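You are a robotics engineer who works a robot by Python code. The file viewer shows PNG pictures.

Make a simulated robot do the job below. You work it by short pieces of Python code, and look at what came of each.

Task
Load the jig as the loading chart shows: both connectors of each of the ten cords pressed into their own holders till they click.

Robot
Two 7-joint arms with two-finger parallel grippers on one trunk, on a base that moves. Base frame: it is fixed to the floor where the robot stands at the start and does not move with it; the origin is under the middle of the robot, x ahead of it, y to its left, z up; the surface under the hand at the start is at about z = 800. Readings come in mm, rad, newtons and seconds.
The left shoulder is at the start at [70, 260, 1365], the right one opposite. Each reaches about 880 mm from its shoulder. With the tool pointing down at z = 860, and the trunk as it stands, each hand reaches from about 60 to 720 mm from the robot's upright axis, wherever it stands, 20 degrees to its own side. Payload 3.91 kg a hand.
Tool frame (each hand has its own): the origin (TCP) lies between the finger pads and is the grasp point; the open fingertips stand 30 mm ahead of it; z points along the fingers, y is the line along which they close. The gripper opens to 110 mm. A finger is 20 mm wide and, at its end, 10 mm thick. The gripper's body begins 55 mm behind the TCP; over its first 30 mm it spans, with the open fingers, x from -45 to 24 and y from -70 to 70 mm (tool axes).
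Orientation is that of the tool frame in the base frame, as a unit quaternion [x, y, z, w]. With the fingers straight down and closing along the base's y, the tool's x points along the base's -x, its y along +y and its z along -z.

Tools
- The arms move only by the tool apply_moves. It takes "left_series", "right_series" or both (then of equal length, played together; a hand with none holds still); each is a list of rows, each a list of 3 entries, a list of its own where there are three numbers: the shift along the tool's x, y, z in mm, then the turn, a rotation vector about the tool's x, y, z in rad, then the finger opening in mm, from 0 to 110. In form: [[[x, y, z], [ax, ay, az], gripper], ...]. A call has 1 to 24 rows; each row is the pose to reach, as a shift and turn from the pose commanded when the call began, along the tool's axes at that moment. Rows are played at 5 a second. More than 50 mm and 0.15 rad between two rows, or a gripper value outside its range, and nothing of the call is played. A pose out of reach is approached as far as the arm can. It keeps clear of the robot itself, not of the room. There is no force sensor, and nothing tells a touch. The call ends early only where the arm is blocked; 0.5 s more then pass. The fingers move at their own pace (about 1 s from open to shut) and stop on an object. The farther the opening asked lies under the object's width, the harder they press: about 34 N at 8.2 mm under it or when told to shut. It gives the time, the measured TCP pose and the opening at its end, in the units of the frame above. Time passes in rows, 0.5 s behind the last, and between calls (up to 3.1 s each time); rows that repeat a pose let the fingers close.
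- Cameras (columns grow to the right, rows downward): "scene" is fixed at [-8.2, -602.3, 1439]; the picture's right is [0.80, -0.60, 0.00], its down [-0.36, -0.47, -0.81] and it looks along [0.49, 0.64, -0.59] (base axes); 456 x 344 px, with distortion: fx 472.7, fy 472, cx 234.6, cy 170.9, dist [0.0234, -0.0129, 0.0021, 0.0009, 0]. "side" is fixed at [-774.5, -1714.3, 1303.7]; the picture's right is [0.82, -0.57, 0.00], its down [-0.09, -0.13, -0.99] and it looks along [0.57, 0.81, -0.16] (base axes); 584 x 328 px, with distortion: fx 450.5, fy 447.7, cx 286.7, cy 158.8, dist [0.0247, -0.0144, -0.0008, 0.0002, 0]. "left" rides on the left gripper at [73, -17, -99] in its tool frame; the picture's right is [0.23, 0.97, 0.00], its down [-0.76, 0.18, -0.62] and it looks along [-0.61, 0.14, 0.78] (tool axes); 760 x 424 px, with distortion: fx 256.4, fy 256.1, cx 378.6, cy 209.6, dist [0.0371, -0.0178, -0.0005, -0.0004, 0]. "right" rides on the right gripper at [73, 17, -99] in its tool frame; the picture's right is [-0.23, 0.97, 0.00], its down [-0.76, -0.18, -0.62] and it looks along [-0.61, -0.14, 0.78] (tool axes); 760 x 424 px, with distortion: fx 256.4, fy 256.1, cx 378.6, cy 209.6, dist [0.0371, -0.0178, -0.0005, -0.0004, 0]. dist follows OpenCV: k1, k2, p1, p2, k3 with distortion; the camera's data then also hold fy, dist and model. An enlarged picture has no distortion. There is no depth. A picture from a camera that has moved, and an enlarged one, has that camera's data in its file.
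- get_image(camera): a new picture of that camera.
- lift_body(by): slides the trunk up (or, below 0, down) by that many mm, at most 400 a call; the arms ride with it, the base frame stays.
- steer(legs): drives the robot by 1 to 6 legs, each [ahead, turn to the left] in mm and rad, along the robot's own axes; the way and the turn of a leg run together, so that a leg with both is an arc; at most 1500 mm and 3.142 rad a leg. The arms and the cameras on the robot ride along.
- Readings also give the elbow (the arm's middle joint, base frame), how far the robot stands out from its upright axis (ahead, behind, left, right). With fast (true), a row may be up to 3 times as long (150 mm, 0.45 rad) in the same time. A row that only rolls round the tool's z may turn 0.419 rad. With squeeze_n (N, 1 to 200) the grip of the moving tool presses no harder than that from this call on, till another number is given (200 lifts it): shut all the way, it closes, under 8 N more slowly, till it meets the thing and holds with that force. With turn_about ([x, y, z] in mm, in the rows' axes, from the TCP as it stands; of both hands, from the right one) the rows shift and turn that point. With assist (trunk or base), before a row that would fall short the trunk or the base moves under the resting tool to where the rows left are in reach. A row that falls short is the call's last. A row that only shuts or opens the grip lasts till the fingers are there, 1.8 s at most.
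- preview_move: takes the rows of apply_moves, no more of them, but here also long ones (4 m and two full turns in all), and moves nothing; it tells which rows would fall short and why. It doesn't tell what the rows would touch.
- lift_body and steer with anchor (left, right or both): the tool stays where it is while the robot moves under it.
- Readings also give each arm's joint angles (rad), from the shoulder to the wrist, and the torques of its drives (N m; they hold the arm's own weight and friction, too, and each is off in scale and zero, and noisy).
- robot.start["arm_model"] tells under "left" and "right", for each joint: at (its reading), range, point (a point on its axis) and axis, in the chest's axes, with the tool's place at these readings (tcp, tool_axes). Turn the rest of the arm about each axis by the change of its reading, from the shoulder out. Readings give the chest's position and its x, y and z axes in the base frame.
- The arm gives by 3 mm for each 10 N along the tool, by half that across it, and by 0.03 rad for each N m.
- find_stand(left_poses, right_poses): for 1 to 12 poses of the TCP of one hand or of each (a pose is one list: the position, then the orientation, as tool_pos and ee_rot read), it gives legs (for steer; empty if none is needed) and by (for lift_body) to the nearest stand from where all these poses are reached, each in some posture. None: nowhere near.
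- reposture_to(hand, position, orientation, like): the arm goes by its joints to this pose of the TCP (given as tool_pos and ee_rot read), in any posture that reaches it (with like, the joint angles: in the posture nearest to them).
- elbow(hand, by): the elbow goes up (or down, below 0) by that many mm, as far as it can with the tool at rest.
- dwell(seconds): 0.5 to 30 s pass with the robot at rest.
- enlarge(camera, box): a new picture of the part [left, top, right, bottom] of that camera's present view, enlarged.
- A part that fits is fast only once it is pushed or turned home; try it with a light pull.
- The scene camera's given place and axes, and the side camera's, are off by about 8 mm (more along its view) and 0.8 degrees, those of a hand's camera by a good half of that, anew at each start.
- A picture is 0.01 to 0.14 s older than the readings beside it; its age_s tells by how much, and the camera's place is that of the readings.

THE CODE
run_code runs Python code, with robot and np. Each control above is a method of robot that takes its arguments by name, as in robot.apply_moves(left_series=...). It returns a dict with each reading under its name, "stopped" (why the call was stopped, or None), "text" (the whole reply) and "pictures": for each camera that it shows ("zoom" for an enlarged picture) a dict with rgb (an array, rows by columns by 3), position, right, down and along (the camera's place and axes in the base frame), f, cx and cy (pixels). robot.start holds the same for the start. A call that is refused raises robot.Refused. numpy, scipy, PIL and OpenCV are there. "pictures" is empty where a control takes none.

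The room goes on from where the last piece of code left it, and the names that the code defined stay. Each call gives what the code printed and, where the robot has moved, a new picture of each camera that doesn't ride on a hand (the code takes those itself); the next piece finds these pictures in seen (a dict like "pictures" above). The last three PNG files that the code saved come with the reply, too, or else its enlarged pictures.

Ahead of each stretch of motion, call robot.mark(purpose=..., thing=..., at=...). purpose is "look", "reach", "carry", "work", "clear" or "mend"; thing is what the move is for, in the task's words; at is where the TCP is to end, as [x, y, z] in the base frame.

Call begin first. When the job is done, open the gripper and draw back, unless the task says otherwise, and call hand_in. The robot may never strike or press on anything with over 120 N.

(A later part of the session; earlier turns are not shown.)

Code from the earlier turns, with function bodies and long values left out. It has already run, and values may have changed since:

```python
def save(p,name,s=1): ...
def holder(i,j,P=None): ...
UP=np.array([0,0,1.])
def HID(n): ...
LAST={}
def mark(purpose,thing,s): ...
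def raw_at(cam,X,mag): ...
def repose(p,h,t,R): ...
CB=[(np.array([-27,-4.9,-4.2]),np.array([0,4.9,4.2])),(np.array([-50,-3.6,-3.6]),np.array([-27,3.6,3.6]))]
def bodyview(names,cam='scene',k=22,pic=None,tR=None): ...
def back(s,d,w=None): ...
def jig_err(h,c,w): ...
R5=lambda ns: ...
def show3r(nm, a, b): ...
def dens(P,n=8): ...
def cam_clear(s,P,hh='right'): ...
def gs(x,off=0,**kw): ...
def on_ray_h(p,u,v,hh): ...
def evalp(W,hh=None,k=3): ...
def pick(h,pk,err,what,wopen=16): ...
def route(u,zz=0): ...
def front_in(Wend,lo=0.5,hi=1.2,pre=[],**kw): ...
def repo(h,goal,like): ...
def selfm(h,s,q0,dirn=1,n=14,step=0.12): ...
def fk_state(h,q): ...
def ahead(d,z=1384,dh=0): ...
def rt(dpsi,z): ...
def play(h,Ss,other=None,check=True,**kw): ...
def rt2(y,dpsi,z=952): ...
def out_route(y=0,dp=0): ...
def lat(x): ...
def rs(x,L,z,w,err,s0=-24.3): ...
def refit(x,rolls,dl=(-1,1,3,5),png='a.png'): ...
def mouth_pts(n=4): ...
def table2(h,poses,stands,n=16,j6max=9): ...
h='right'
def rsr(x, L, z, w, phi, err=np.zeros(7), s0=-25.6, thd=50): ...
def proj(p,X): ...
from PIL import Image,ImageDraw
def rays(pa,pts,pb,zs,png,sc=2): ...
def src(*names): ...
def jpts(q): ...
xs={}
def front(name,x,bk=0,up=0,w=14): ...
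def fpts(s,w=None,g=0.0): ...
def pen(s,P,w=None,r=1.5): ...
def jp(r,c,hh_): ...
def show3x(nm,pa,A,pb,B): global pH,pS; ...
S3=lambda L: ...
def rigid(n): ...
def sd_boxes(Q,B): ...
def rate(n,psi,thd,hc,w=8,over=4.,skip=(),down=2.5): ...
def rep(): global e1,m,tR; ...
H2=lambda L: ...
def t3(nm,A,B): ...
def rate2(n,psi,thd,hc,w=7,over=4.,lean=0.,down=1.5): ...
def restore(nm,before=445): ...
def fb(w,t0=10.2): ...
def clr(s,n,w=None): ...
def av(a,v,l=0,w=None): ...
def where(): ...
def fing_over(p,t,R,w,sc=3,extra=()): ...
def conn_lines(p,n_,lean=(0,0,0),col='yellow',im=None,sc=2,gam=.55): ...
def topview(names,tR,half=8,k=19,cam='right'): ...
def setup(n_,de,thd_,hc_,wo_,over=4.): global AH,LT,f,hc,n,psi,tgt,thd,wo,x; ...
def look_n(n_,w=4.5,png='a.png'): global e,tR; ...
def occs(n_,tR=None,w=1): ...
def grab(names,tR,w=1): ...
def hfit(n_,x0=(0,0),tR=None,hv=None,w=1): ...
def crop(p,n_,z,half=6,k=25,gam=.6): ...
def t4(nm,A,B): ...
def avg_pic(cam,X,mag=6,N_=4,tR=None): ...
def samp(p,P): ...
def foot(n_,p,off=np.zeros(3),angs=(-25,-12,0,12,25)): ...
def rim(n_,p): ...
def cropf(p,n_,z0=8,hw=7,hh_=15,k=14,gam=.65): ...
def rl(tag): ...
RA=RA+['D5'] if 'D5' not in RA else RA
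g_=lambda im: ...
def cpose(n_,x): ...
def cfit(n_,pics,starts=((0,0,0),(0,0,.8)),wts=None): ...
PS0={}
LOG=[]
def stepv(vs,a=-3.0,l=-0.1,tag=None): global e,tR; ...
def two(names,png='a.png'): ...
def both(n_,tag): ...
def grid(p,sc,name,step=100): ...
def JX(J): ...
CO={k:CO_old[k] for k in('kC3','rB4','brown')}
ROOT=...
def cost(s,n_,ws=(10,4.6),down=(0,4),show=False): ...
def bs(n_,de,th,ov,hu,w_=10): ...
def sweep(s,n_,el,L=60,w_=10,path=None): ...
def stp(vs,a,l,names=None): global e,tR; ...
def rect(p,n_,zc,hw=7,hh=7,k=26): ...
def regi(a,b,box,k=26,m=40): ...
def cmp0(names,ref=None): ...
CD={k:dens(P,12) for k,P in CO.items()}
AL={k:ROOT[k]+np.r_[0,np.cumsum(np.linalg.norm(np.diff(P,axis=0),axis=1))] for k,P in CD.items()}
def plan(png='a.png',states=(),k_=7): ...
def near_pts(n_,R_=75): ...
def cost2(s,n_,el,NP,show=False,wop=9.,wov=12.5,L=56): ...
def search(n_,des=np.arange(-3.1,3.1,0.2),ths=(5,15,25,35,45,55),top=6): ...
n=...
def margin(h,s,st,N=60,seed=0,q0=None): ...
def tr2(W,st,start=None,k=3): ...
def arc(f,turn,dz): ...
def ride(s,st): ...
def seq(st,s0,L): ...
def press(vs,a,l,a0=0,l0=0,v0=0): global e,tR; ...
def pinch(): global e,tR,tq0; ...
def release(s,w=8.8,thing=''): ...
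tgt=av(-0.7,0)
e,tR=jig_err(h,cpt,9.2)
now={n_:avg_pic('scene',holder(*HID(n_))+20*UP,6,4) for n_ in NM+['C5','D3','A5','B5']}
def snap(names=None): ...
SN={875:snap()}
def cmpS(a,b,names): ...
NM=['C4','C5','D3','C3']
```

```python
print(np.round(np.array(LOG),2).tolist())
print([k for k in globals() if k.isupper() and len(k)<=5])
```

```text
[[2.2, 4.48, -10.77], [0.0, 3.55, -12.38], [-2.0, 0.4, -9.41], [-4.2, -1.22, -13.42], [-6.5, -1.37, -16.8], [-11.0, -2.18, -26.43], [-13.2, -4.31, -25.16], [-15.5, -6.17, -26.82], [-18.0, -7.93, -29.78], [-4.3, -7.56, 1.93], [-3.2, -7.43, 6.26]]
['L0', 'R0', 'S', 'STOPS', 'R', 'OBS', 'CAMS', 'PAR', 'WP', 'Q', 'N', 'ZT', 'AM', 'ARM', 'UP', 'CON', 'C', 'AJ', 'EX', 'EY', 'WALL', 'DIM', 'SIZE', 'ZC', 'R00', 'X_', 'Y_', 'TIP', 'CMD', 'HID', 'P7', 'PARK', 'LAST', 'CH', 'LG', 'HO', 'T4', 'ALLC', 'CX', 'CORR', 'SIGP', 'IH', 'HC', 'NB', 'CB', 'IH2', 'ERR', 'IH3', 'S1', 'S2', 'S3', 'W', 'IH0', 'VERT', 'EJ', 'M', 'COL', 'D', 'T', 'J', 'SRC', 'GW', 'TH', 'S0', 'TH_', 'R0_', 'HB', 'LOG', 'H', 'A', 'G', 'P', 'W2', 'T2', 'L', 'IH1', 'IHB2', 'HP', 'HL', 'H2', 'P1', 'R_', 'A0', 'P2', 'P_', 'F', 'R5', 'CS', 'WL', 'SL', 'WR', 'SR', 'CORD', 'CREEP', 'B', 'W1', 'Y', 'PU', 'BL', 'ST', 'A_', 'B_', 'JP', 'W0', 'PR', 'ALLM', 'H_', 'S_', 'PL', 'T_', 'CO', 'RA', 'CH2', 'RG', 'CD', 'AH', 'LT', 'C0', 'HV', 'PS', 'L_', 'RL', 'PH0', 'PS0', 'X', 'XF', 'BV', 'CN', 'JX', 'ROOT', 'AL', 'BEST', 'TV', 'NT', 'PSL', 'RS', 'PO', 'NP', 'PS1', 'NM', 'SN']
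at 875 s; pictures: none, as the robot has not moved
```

```python
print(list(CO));src('dens')
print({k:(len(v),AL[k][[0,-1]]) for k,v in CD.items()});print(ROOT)
gA5=show3r('gA5',[(824,405),(821,378),(835,366),(870,364),(920,376),(980,403),(1040,445),(1100,492),(1135,545),(1160,610),(1185,690)],[(683,490),(682,440),(690,415),(720,395),(780,392),(850,410),(890,440),(940,480),(1000,565),(1050,635),(1120,710)])
gA3=show3r('gA3',[(806,40),(815,5),(860,2),(900,18),(960,65),(1020,125),(1080,200),(1140,280),(1200,380),(1260,480),(1310,560)],[(526,400),(528,360),(545,332),(580,320),(630,328),(700,352),(780,385),(860,420),(930,465),(1050,525),(1150,575),(1230,615)])
pD2=show3r('pD2',[(640,5),(720,45),(800,88),(900,150),(1000,212),(1100,262),(1200,303),(1300,338),(1360,380),(1386,460),(1370,560),(1310,615),(1220,648),(1100,668),(960,680),(830,677)],[(300,385),(400,362),(500,354),(600,357),(690,372),(780,388),(870,398),(950,400),(1020,418),(1062,455),(1070,510),(1040,565),(980,630),(920,680),(850,712),(780,720),(700,705),(620,672)])
```

```text
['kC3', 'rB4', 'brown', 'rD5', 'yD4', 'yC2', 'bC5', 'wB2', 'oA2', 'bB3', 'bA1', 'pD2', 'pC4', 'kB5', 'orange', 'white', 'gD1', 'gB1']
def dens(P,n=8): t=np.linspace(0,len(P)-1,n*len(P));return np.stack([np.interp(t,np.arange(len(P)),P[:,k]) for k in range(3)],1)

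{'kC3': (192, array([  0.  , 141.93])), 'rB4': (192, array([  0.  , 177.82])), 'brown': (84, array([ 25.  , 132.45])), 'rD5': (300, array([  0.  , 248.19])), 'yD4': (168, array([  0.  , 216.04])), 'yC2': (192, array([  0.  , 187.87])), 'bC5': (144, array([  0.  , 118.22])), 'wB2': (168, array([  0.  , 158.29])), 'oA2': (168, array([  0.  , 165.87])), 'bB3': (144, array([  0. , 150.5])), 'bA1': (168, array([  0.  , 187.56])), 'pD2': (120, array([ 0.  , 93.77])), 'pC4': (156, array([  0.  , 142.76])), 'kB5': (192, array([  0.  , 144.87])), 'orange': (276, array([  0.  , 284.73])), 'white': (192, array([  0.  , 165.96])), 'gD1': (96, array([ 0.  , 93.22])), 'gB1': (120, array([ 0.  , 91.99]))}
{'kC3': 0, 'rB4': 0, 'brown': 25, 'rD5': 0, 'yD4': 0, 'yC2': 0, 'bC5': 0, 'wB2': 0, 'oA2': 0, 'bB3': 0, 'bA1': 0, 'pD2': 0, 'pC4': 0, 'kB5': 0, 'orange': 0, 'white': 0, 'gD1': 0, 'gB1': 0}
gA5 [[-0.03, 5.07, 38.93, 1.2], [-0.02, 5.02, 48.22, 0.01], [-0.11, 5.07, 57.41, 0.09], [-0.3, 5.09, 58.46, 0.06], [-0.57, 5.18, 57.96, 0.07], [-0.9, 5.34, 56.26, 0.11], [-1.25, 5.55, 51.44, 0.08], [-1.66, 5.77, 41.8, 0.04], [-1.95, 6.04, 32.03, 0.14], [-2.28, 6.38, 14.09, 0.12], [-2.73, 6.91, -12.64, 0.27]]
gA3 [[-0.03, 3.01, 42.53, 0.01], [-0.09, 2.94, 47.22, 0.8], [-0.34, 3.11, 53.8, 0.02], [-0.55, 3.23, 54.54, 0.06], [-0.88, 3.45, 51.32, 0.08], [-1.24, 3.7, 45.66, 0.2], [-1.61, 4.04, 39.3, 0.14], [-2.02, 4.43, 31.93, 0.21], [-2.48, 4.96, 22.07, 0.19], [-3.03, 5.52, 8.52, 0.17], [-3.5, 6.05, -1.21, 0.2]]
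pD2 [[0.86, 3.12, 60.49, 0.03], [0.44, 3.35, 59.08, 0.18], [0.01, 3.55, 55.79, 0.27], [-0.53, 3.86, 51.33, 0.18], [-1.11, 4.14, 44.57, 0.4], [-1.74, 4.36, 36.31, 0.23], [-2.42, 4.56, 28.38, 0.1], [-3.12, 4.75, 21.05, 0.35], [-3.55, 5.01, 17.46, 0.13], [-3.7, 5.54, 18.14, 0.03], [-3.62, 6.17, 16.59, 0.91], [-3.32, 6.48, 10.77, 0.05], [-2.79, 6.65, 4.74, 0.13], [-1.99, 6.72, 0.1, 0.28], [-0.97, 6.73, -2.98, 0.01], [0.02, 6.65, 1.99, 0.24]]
at 875 s; pictures: none, as the robot has not moved
```

```python
def addcord(k,P,root=0):
    CO[k]=P;CD[k]=dens(P,12);ROOT[k]=root;AL[k]=root+np.r_[0,np.cumsum(np.linalg.norm(np.diff(CD[k],axis=0),axis=1))]
addcord('GA5',np.vstack([JX([0,5,39.2]),gA5[1:]]));addcord('GA3',np.vstack([JX([0,3,39.2]),JX([0,3,44]),JX([-.08,3.0,50]),gA3[2:]]))
addcord('pD2b',pD2[2:],root=90)
for n_ in('B5','A5','C5'):
    NP=near_pts(n_);print(n_);xs.setdefault(n_,np.array([0,0,.3]))
    if n_=='B5': xs[n_]=np.array([0,0,.8])
    for de in((1.0,1.2,1.4,1.6,1.75,1.9,2.05) if n_!='C5' else (.6,.8,1.0,1.2,1.4,1.6,1.8)):
        row=[]
        for th in(20,32,45,58):
            s=bs(n_,de,th,3.9,33.5);row.append(min((round(float(cost2(s,n_,np.radians(el),NP)),1),el) for el in {90-th,min(90-th,35),8}))
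        print(de,row)
plan('a.png')
```

```text
B5
1.0 [(32.6, 8), (37.3, 8), (24.8, 8), (24.4, 8)]
1.2 [(21.8, 8), (25.3, 8), (16.7, 8), (13.9, 8)]
1.4 [(18.7, 8), (22.9, 8), (19.8, 8), (16.6, 8)]
1.6 [(13.4, 8), (16.2, 8), (17.1, 8), (16.4, 8)]
1.75 [(9.2, 8), (11.2, 8), (10.4, 8), (12.3, 8)]
1.9 [(9.4, 8), (9.2, 8), (7.6, 8), (9.7, 8)]
2.05 [(13.5, 8), (13.1, 8), (7.4, 8), (11.1, 8)]
A5
1.0 [(16.9, 35), (18.8, 58), (29.7, 8), (41.7, 8)]
1.2 [(8.6, 8), (8.1, 8), (9.1, 8), (10.8, 8)]
1.4 [(6.9, 8), (6.9, 8), (6.8, 8), (8.6, 8)]
1.6 [(6.2, 8), (5.1, 8), (4.9, 8), (5.4, 8)]
1.75 [(7.4, 8), (6.2, 8), (4.1, 8), (4.1, 8)]
1.9 [(11.0, 8), (7.0, 8), (4.7, 8), (2.9, 8)]
2.05 [(16.8, 8), (9.8, 8), (7.8, 8), (2.9, 8)]
C5
0.6 [(85.3, 70), (118.4, 8), (126.9, 8), (127.9, 8)]
0.8 [(61.5, 8), (44.8, 8), (40.5, 8), (43.4, 8)]
1.0 [(23.0, 8), (12.0, 8), (10.7, 8), (14.5, 8)]
1.2 [(13.7, 8), (3.5, 8), (3.6, 8), (7.7, 8)]
1.4 [(18.1, 8), (10.1, 8), (7.8, 8), (11.9, 8)]
1.6 [(19.4, 8), (17.6, 8), (13.2, 8), (14.7, 8)]
1.8 [(11.7, 8), (16.1, 8), (21.5, 8), (18.6, 8)]
at 875 s; pictures: a.png
```

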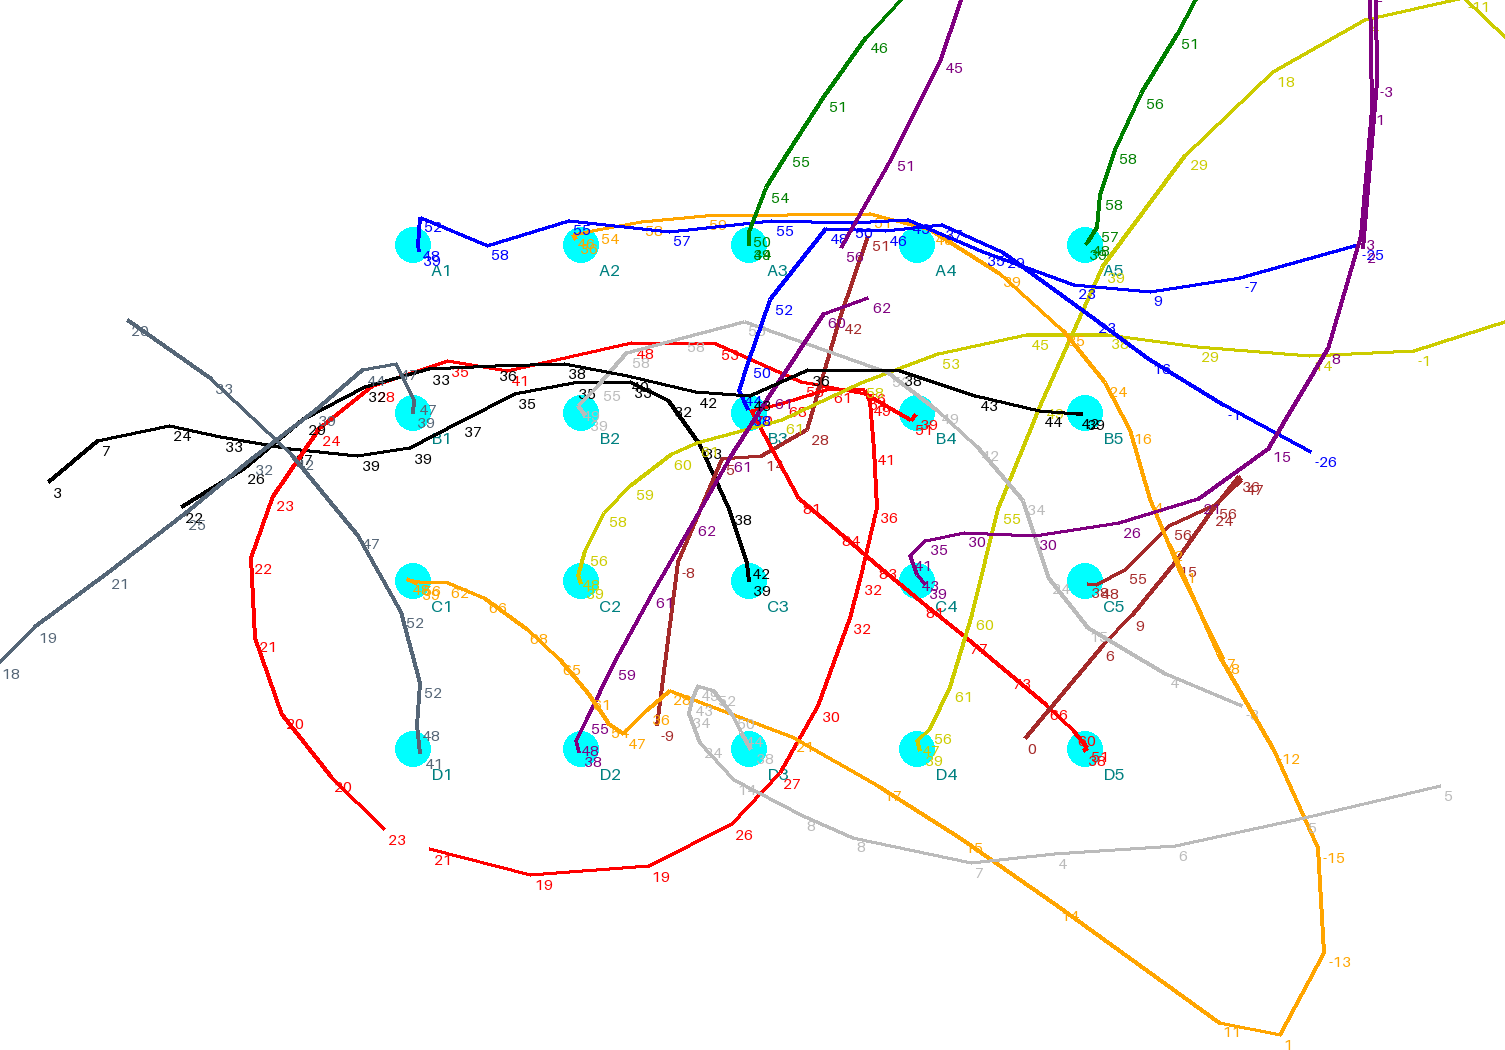

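```python
xs['B5']=np.array([0.1,0,0.8]);setup('B5',1.85,32,33.5-4.0*np.tan(np.radians(32)),9.9,4.0)
ef=e.copy();ef[3:]=0
Ss=evalp([back(tgt,45)-ef,back(tgt,14)-ef],k=0);print([clr(back(tgt,k),n) for k in(40,30,20,14,7,0)])
mark('reach','black connector in B5',tgt);play(h,Ss)
cpt2=holder(1.5,3.3);e,tR=jig_err(h,cpt2,9.9);where();print('wanted a %.2f v %.2f'%(14*np.sin(tgt[4]),14*np.cos(tgt[4])))
NT=['B5','A5','C5','B4','A4'];TV=[topview(NT,tR)];BV=[bodyview([n])];Image.fromarray(TV[0]).save('a.png')
save(repose(raw_at(h,holder(*HID(n))+30*UP,3.5),h,*tR),'b.png',1.8)
```

```text
5 ok q3 max -2.00 j5 min -0.70 j6 min 0.74 j2 min 0.99 end [ 1.19  0.99 -2.03  0.92 -0.63  0.8  -2.81]
dq [0.03 0.07 0.04 0.08 0.03 0.05 0.06] chart 91 jig [[109, 84, 149], [192, 143, 241]]
[({}, {}), ({}, {}), ({}, {'bC5': -1.3}), ({}, {'bC5': -1.8}), ({}, {'yD4': -2.8, 'yC2': -2.7, 'bC5': -1.8}), ({}, {'yD4': -2.8, 'yC2': -6.5, 'bC5': -1.8, 'oA2': -4.0})]
t=876.0 right tip [401.92   6.7  898.75] err [-1.09  0.65 -1.35] [-0.0029, 0.0082, 0.0044] w 9.9 q [ 1.19  0.99 -2.03  0.92 -0.63  0.8  -2.8 ] chest 1405.3
jig fit [27] 0.19 err [-0.56 -0.09 -1.23] [-0.0035, 0.0077, 0.0041]
tool at a 6.43 v 11.26 left 0.26
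wanted a 7.42 v 11.87
at 876 s; pictures: scene, side, a.png, b.png
```

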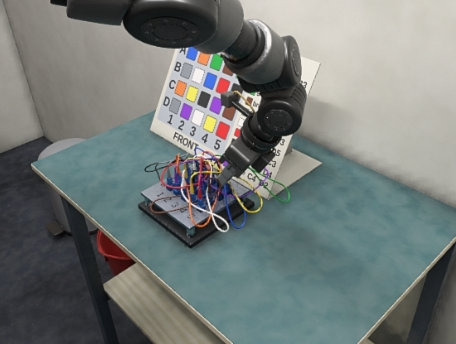

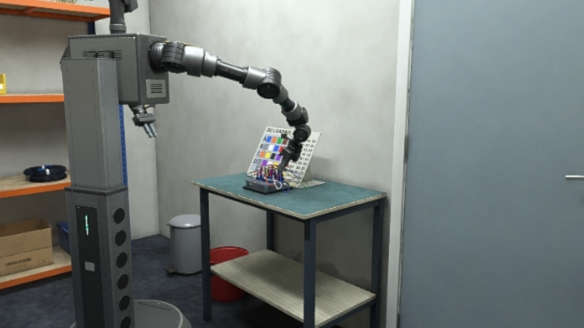

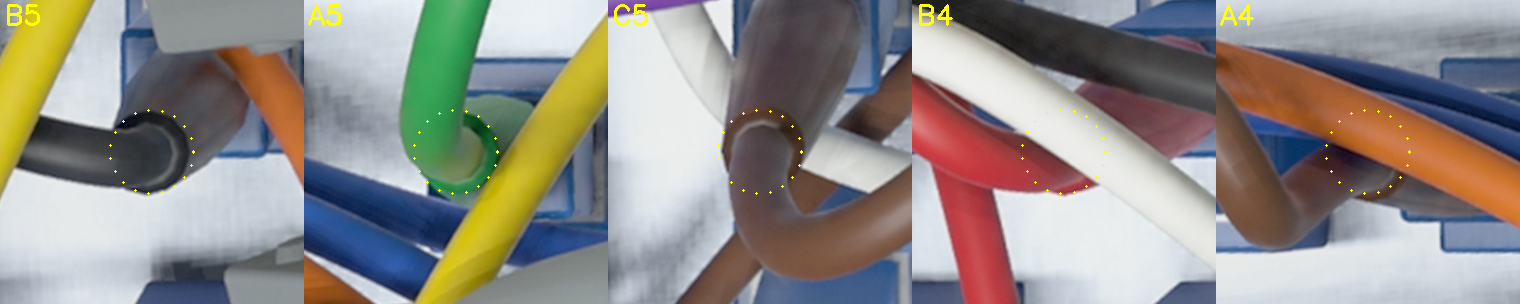

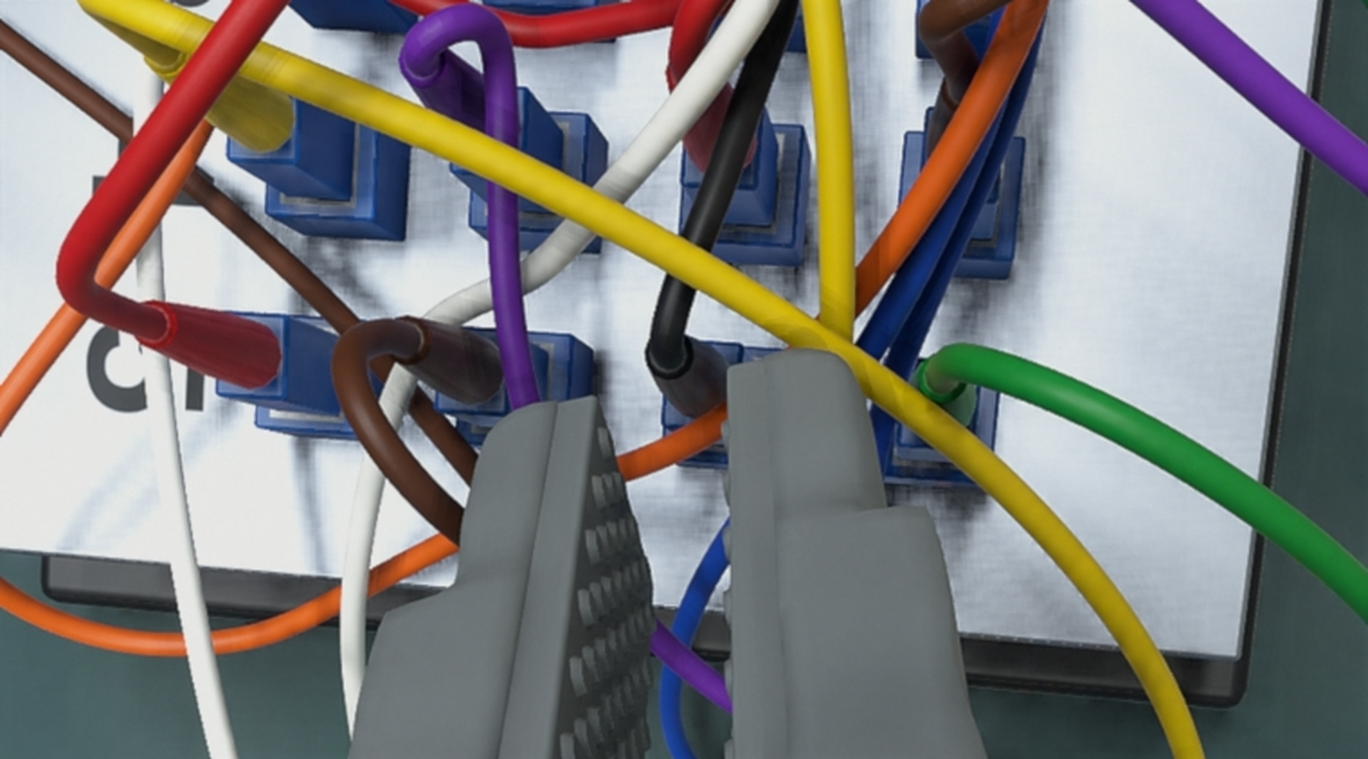

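```python
ef=e.copy();ef[3:]=0
Ss=[av(7,6.5)-ef,av(5.5,2.2)-ef,av(2.2,.5)-ef,av(0,0)-ef];play(h,Ss)
e,tR=jig_err(h,cpt2,9.9);where();tq0=np.array(LAST[h+'_joint torques'])
TV.append(topview(NT,tR));BV.append(bodyview([n]));Image.fromarray(np.vstack(TV)).save('a.png')
save(repose(raw_at(h,holder(*HID(n))+30*UP,3.5),h,*tR),'b.png',1.8);Image.fromarray(np.hstack(BV)).save('c.png')
```

```text
t=877.2 right tip [400.09  11.75 887.7 ] err [-0.59 -0.31 -1.14] [-0.0051, 0.0059, 0.0026] w 9.9 q [ 1.16  0.97 -2.02  0.9  -0.6   0.8  -2.79] chest 1405.3
jig fit [24] 0.13 err [-0.89 -0.96 -0.97] [-0.0055, 0.0063, 0.0028]
tool at a 0.67 v 0.27 left 0.66
at 877 s; pictures: scene, side, a.png, b.png, c.png
```

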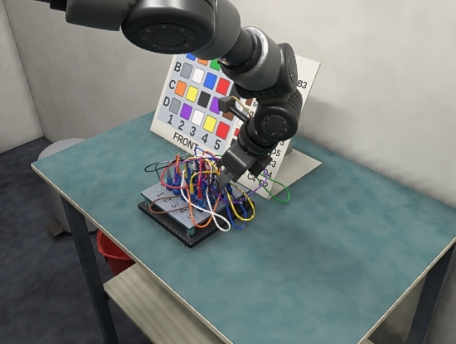

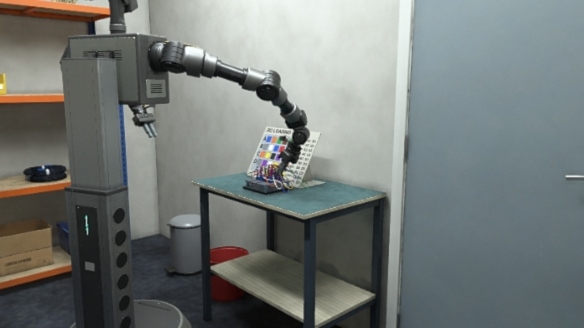

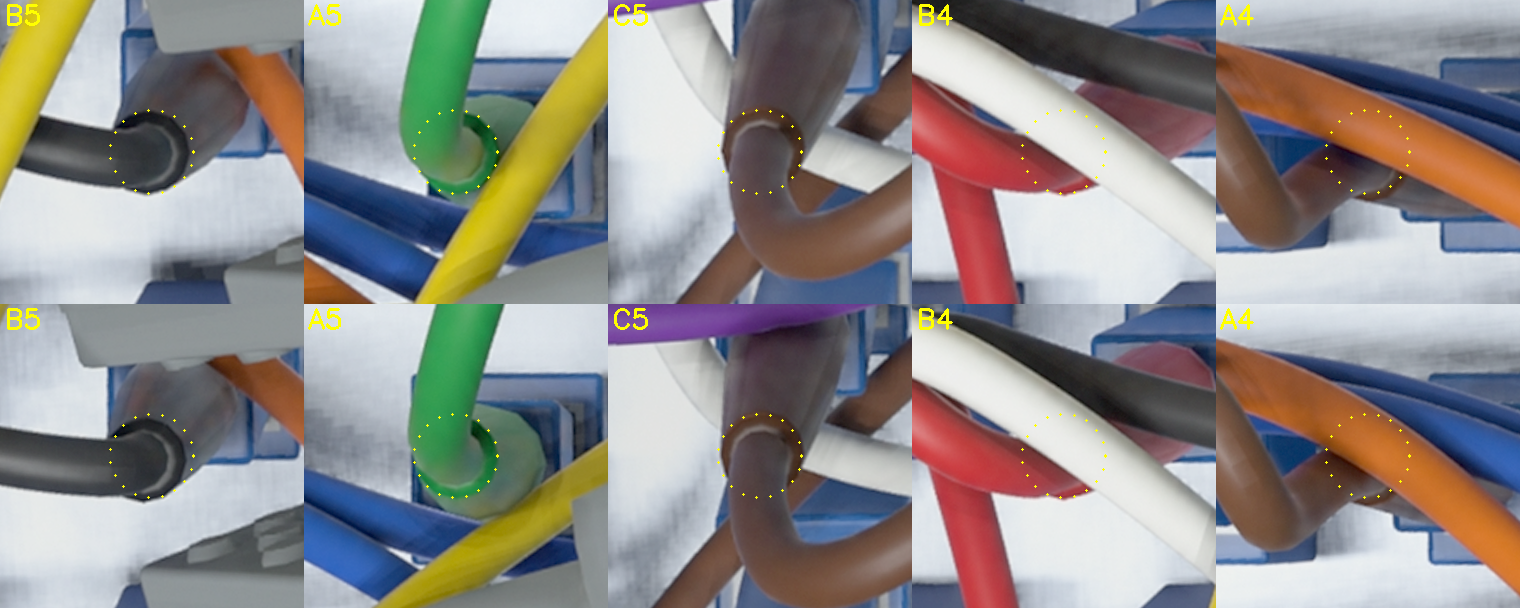

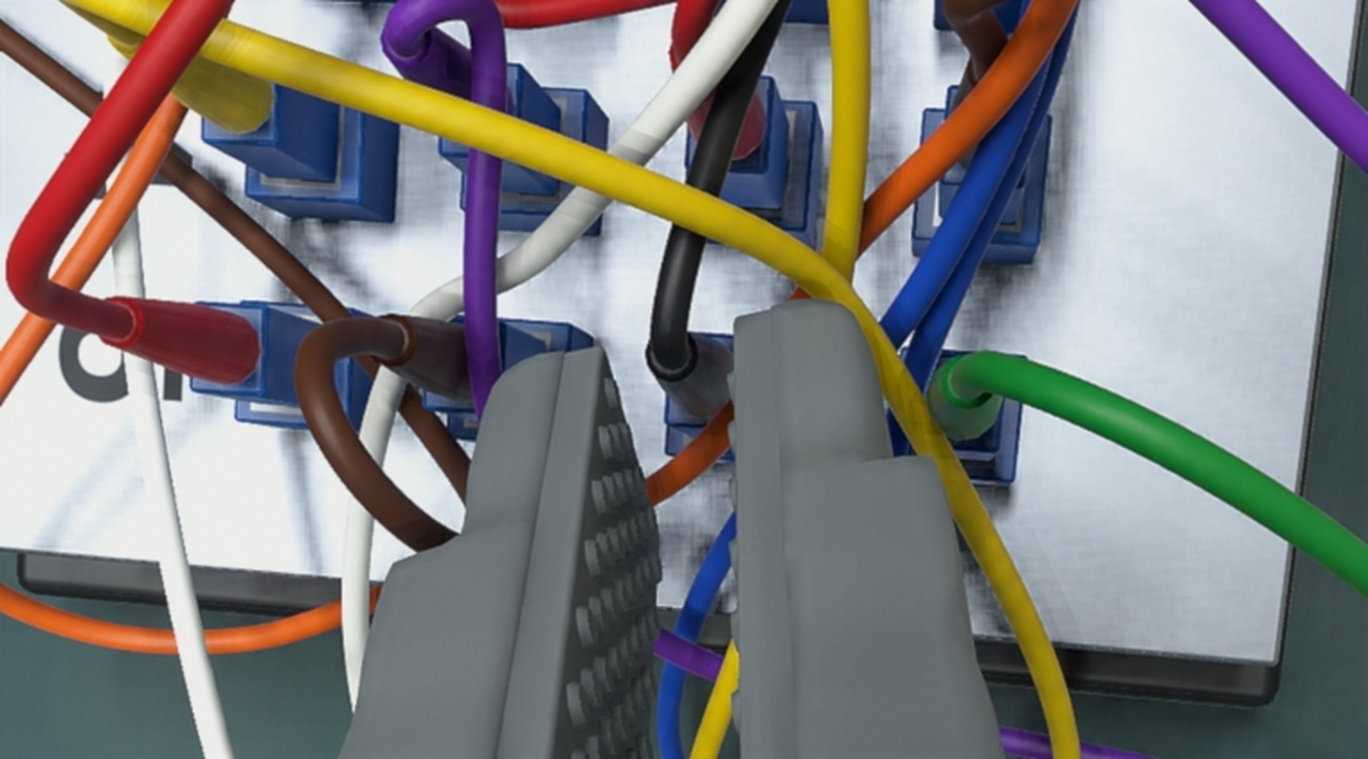

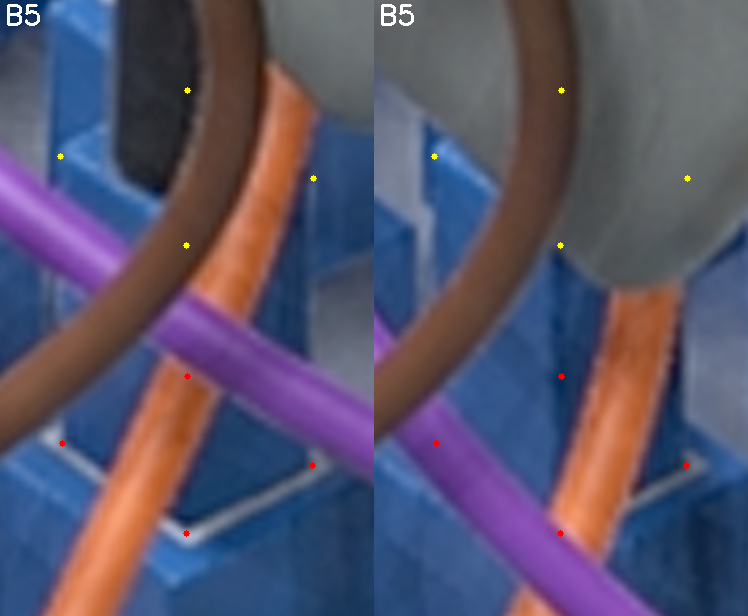

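```python
cpt=cpt2;ef=e.copy();ef[3:]=0
mark('work','black connector in B5',av(0,-2));play(h,[av(-.2,0,0)-ef,av(-.2,0,0,0)-ef],check=False,squeeze_n=200);e,tR=jig_err(h,cpt,5);where();TV.append(topview(NT,tR));BV.append(bodyview([n]));tq0=np.array(LAST[h+'_joint torques'])
d=press([-2.5,-5.5,-8],0.3,0,a0=-.2)
```

```text
t=878.2 right tip [399.48  13.54 887.43] err [-1.46  0.42 -1.15] [-0.0054, 0.0058, 0.0042] w 3.8 q [ 1.16  0.97 -2.01  0.9  -0.6   0.8  -2.79] chest 1405.3
jig fit [22] 0.12 err [-0.95 -0.92 -0.75] [-0.005, 0.0056, 0.0041]
tool at a -0.26 v 0.21 left 0.03
t=879.2 right tip [399.32  13.83 886.95] err [-1.82  1.17  6.38] [-0.0054, 0.0196, -0.0012] w 3.4 q [ 1.15  0.96 -2.01  0.87 -0.59  0.82 -2.79] chest 1405.6
jig fit [20] 0.11 err [-0.59  0.05  6.48] [-0.0056, 0.0192, -0.0011]
tool at a -0.50 v -0.55 left -0.68
cmd -8.0 tool -0.55 lag 7.45 F [  0.5   0.3 -15.9]
at 879 s; pictures: scene, side, a.png, b.png
```

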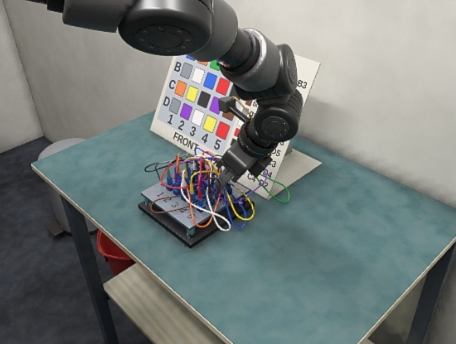

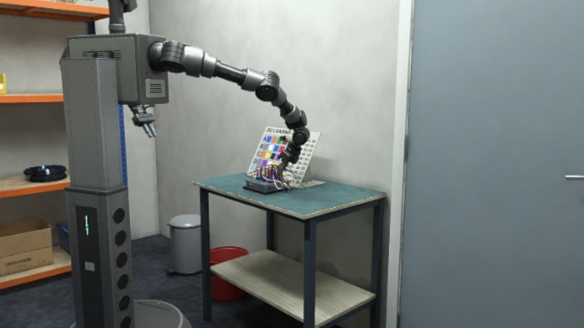

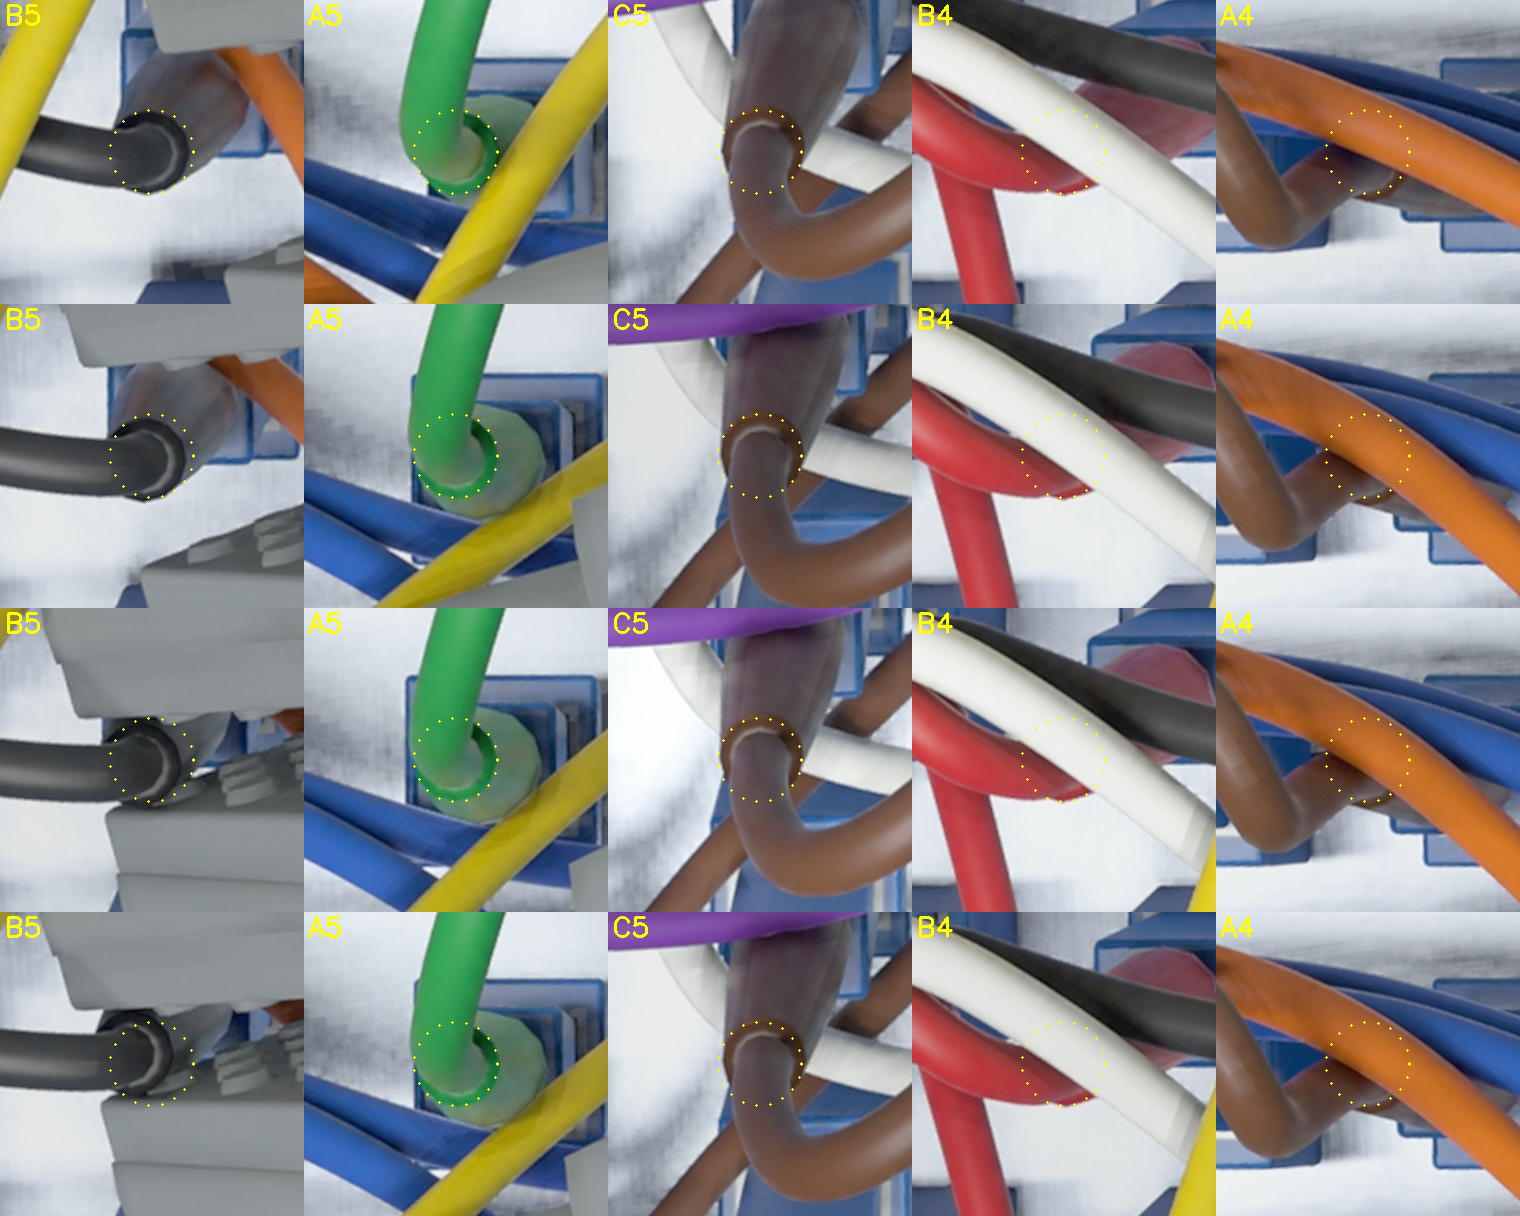

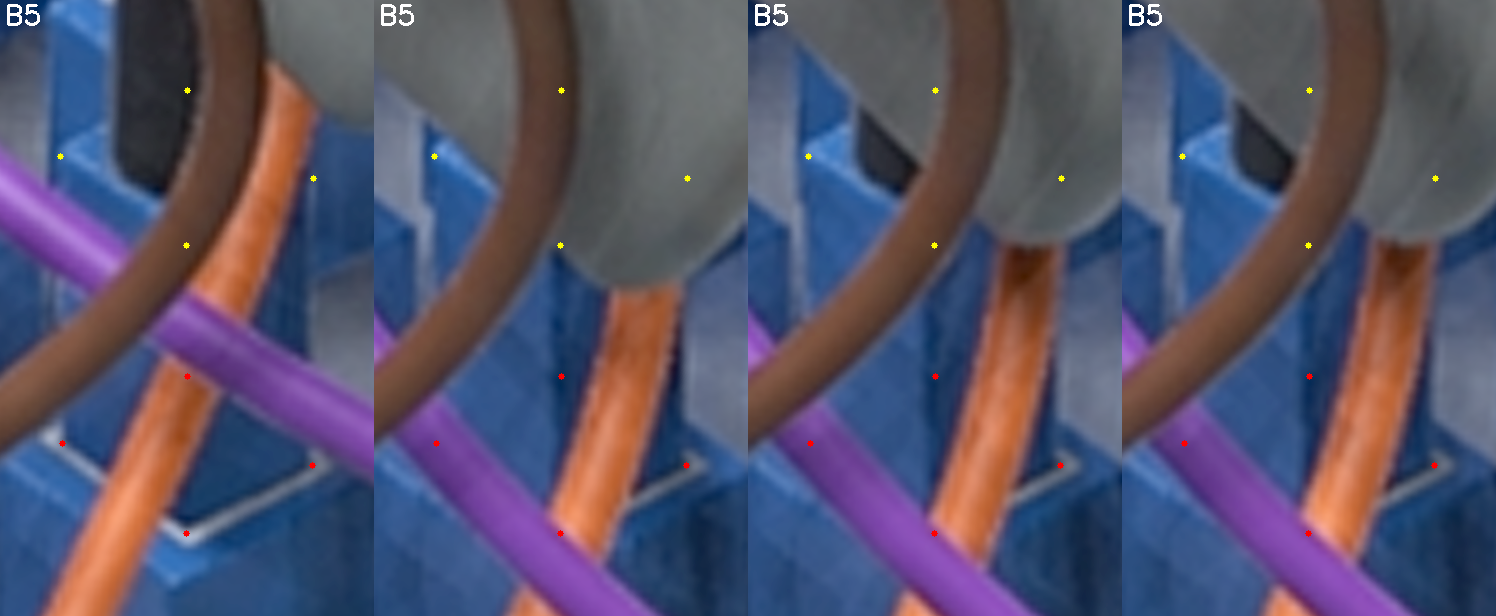

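```python
d=press([-9.5,-11.5,-13.5,-14.5],1.7,1.4,a0=.6,l0=.4,v0=-8)
```

```text
t=880.2 right tip [400.78  13.65 884.84] err [ 0.36  2.84 10.76] [-0.006, 0.0286, -0.0077] w 3.7 q [ 1.13  0.95 -2.01  0.84 -0.57  0.85 -2.8 ] chest 1405.4
jig fit [25] 0.17 err [ 0.21  1.84 11.69] [-0.0054, 0.0289, -0.0075]
tool at a -0.43 v -1.85 left -0.72
cmd -14.5 tool -1.85 lag 12.65 F [  1.2  -1.1 -25.7]
at 880 s; pictures: scene, side, a.png, b.png
```

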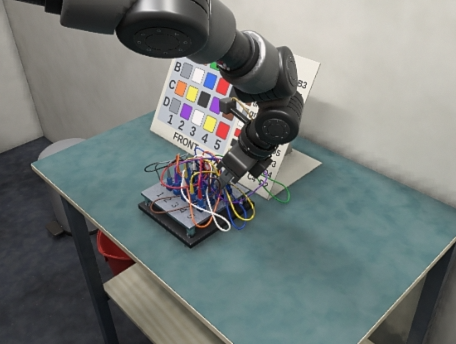

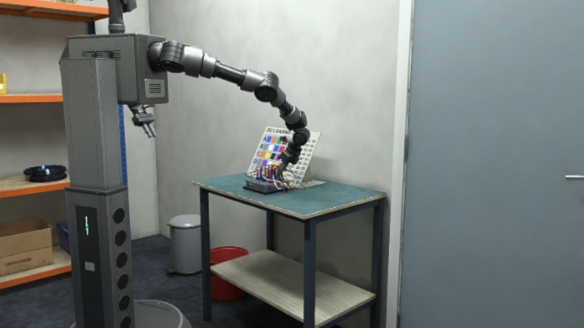

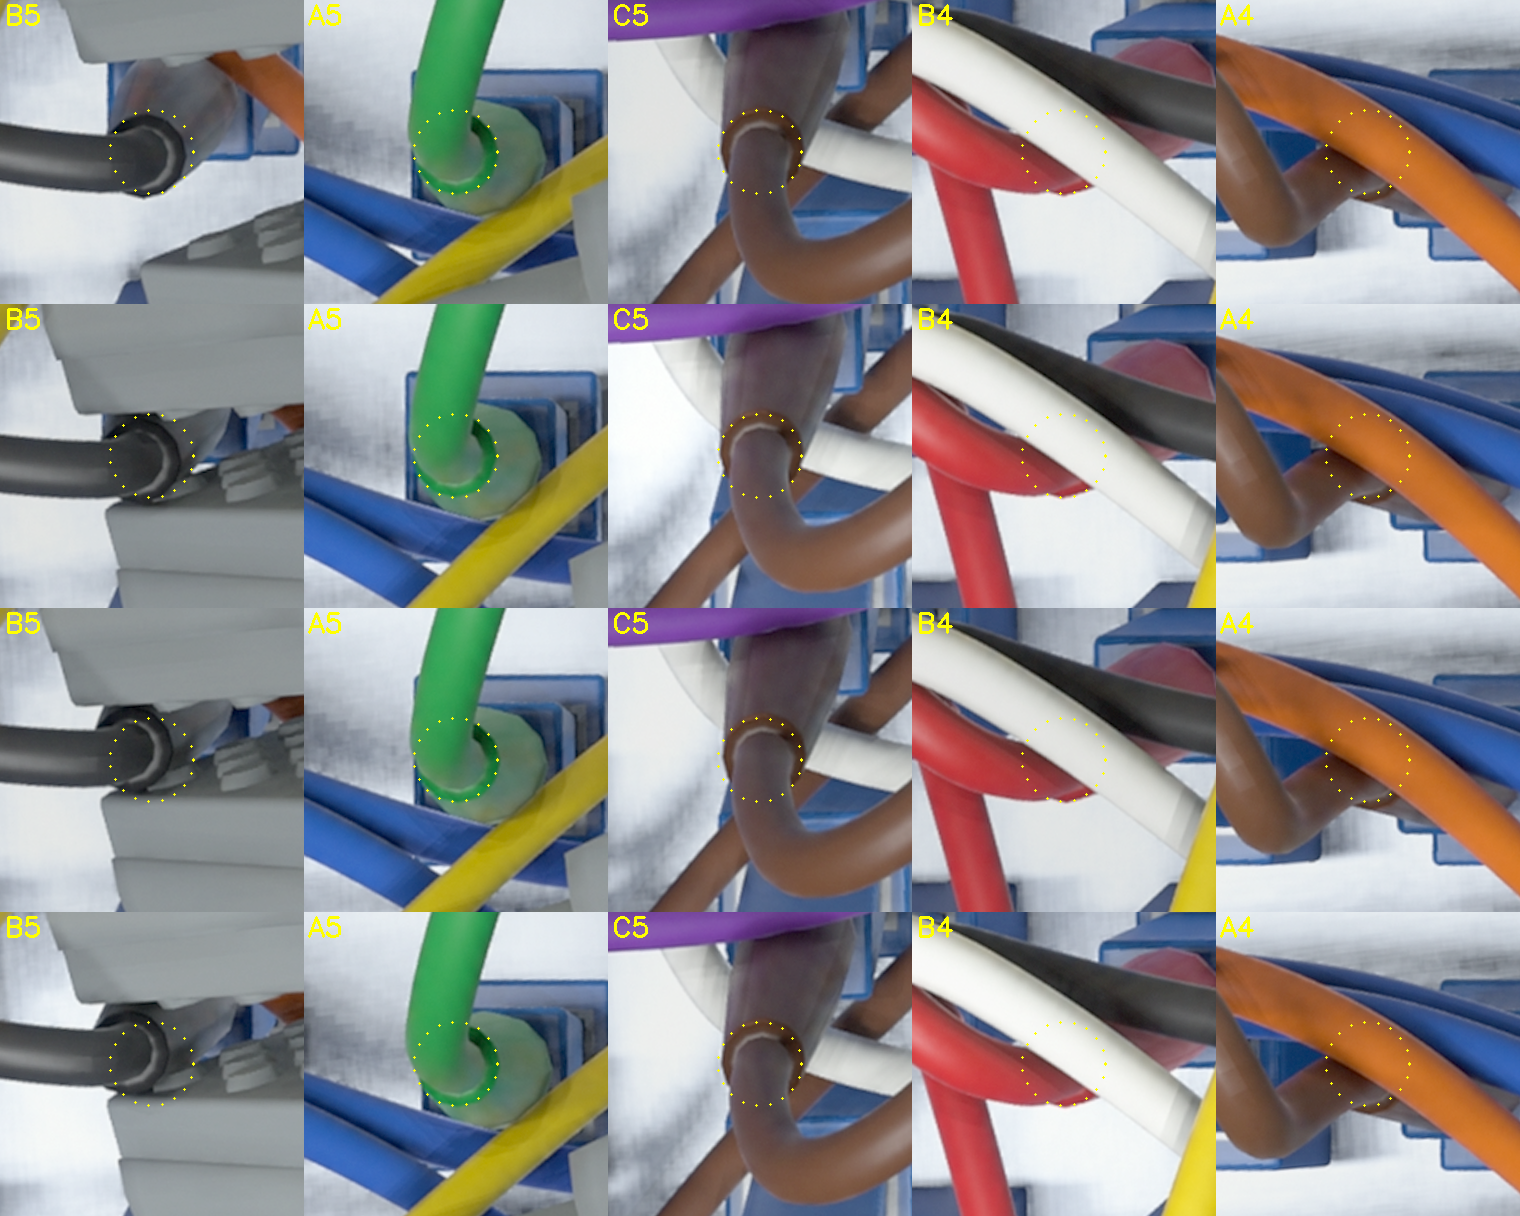

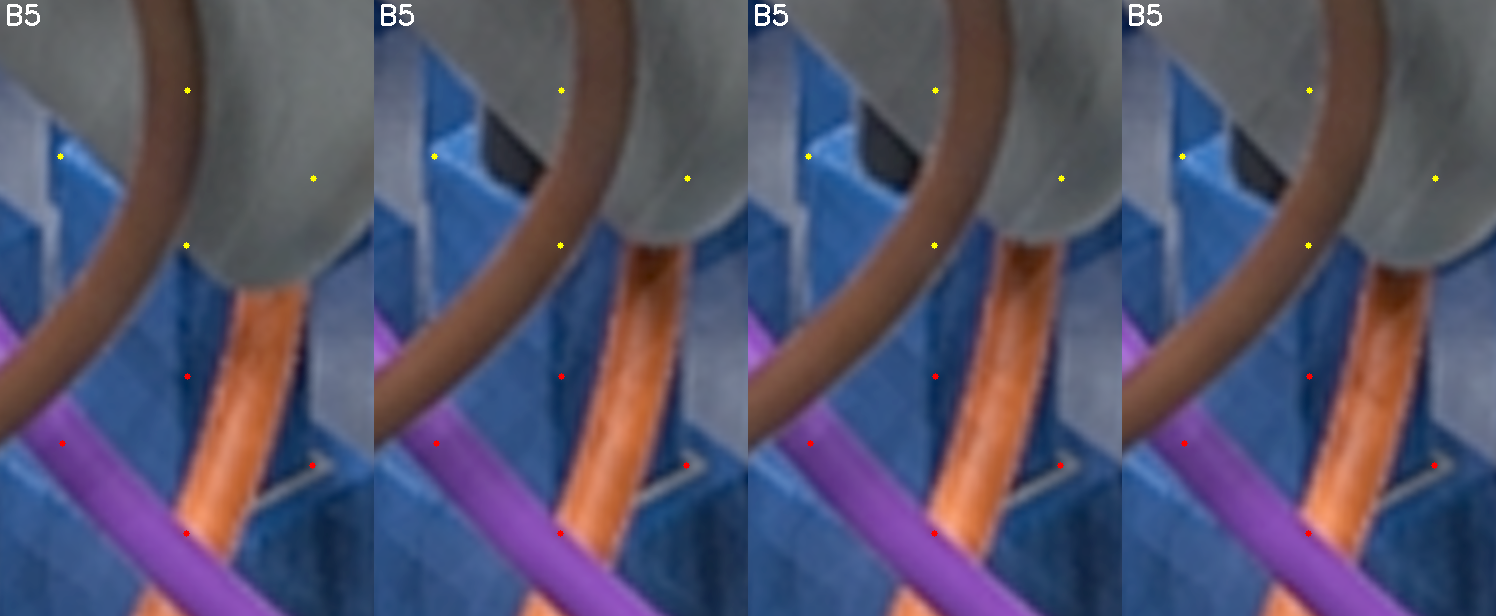

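```python
d=press([-15,-15.5,-16],3.4,2.9,a0=1.7,l0=1.4,v0=-14.5)
```

```text
t=881.1 right tip [400.62  12.16 882.83] err [ 0.91  3.5  10.25] [-0.0072, 0.0279, -0.0076] w 4.1 q [ 1.13  0.95 -2.01  0.84 -0.57  0.85 -2.8 ] chest 1405.1
jig fit [24] 0.16 err [ 0.71  2.92 10.18] [-0.0065, 0.0277, -0.0079]
tool at a 0.48 v -4.85 left -0.12
cmd -16.0 tool -4.85 lag 11.15 F [ -1.   -2.7 -23.8]
at 881 s; pictures: scene, side, a.png, b.png
```

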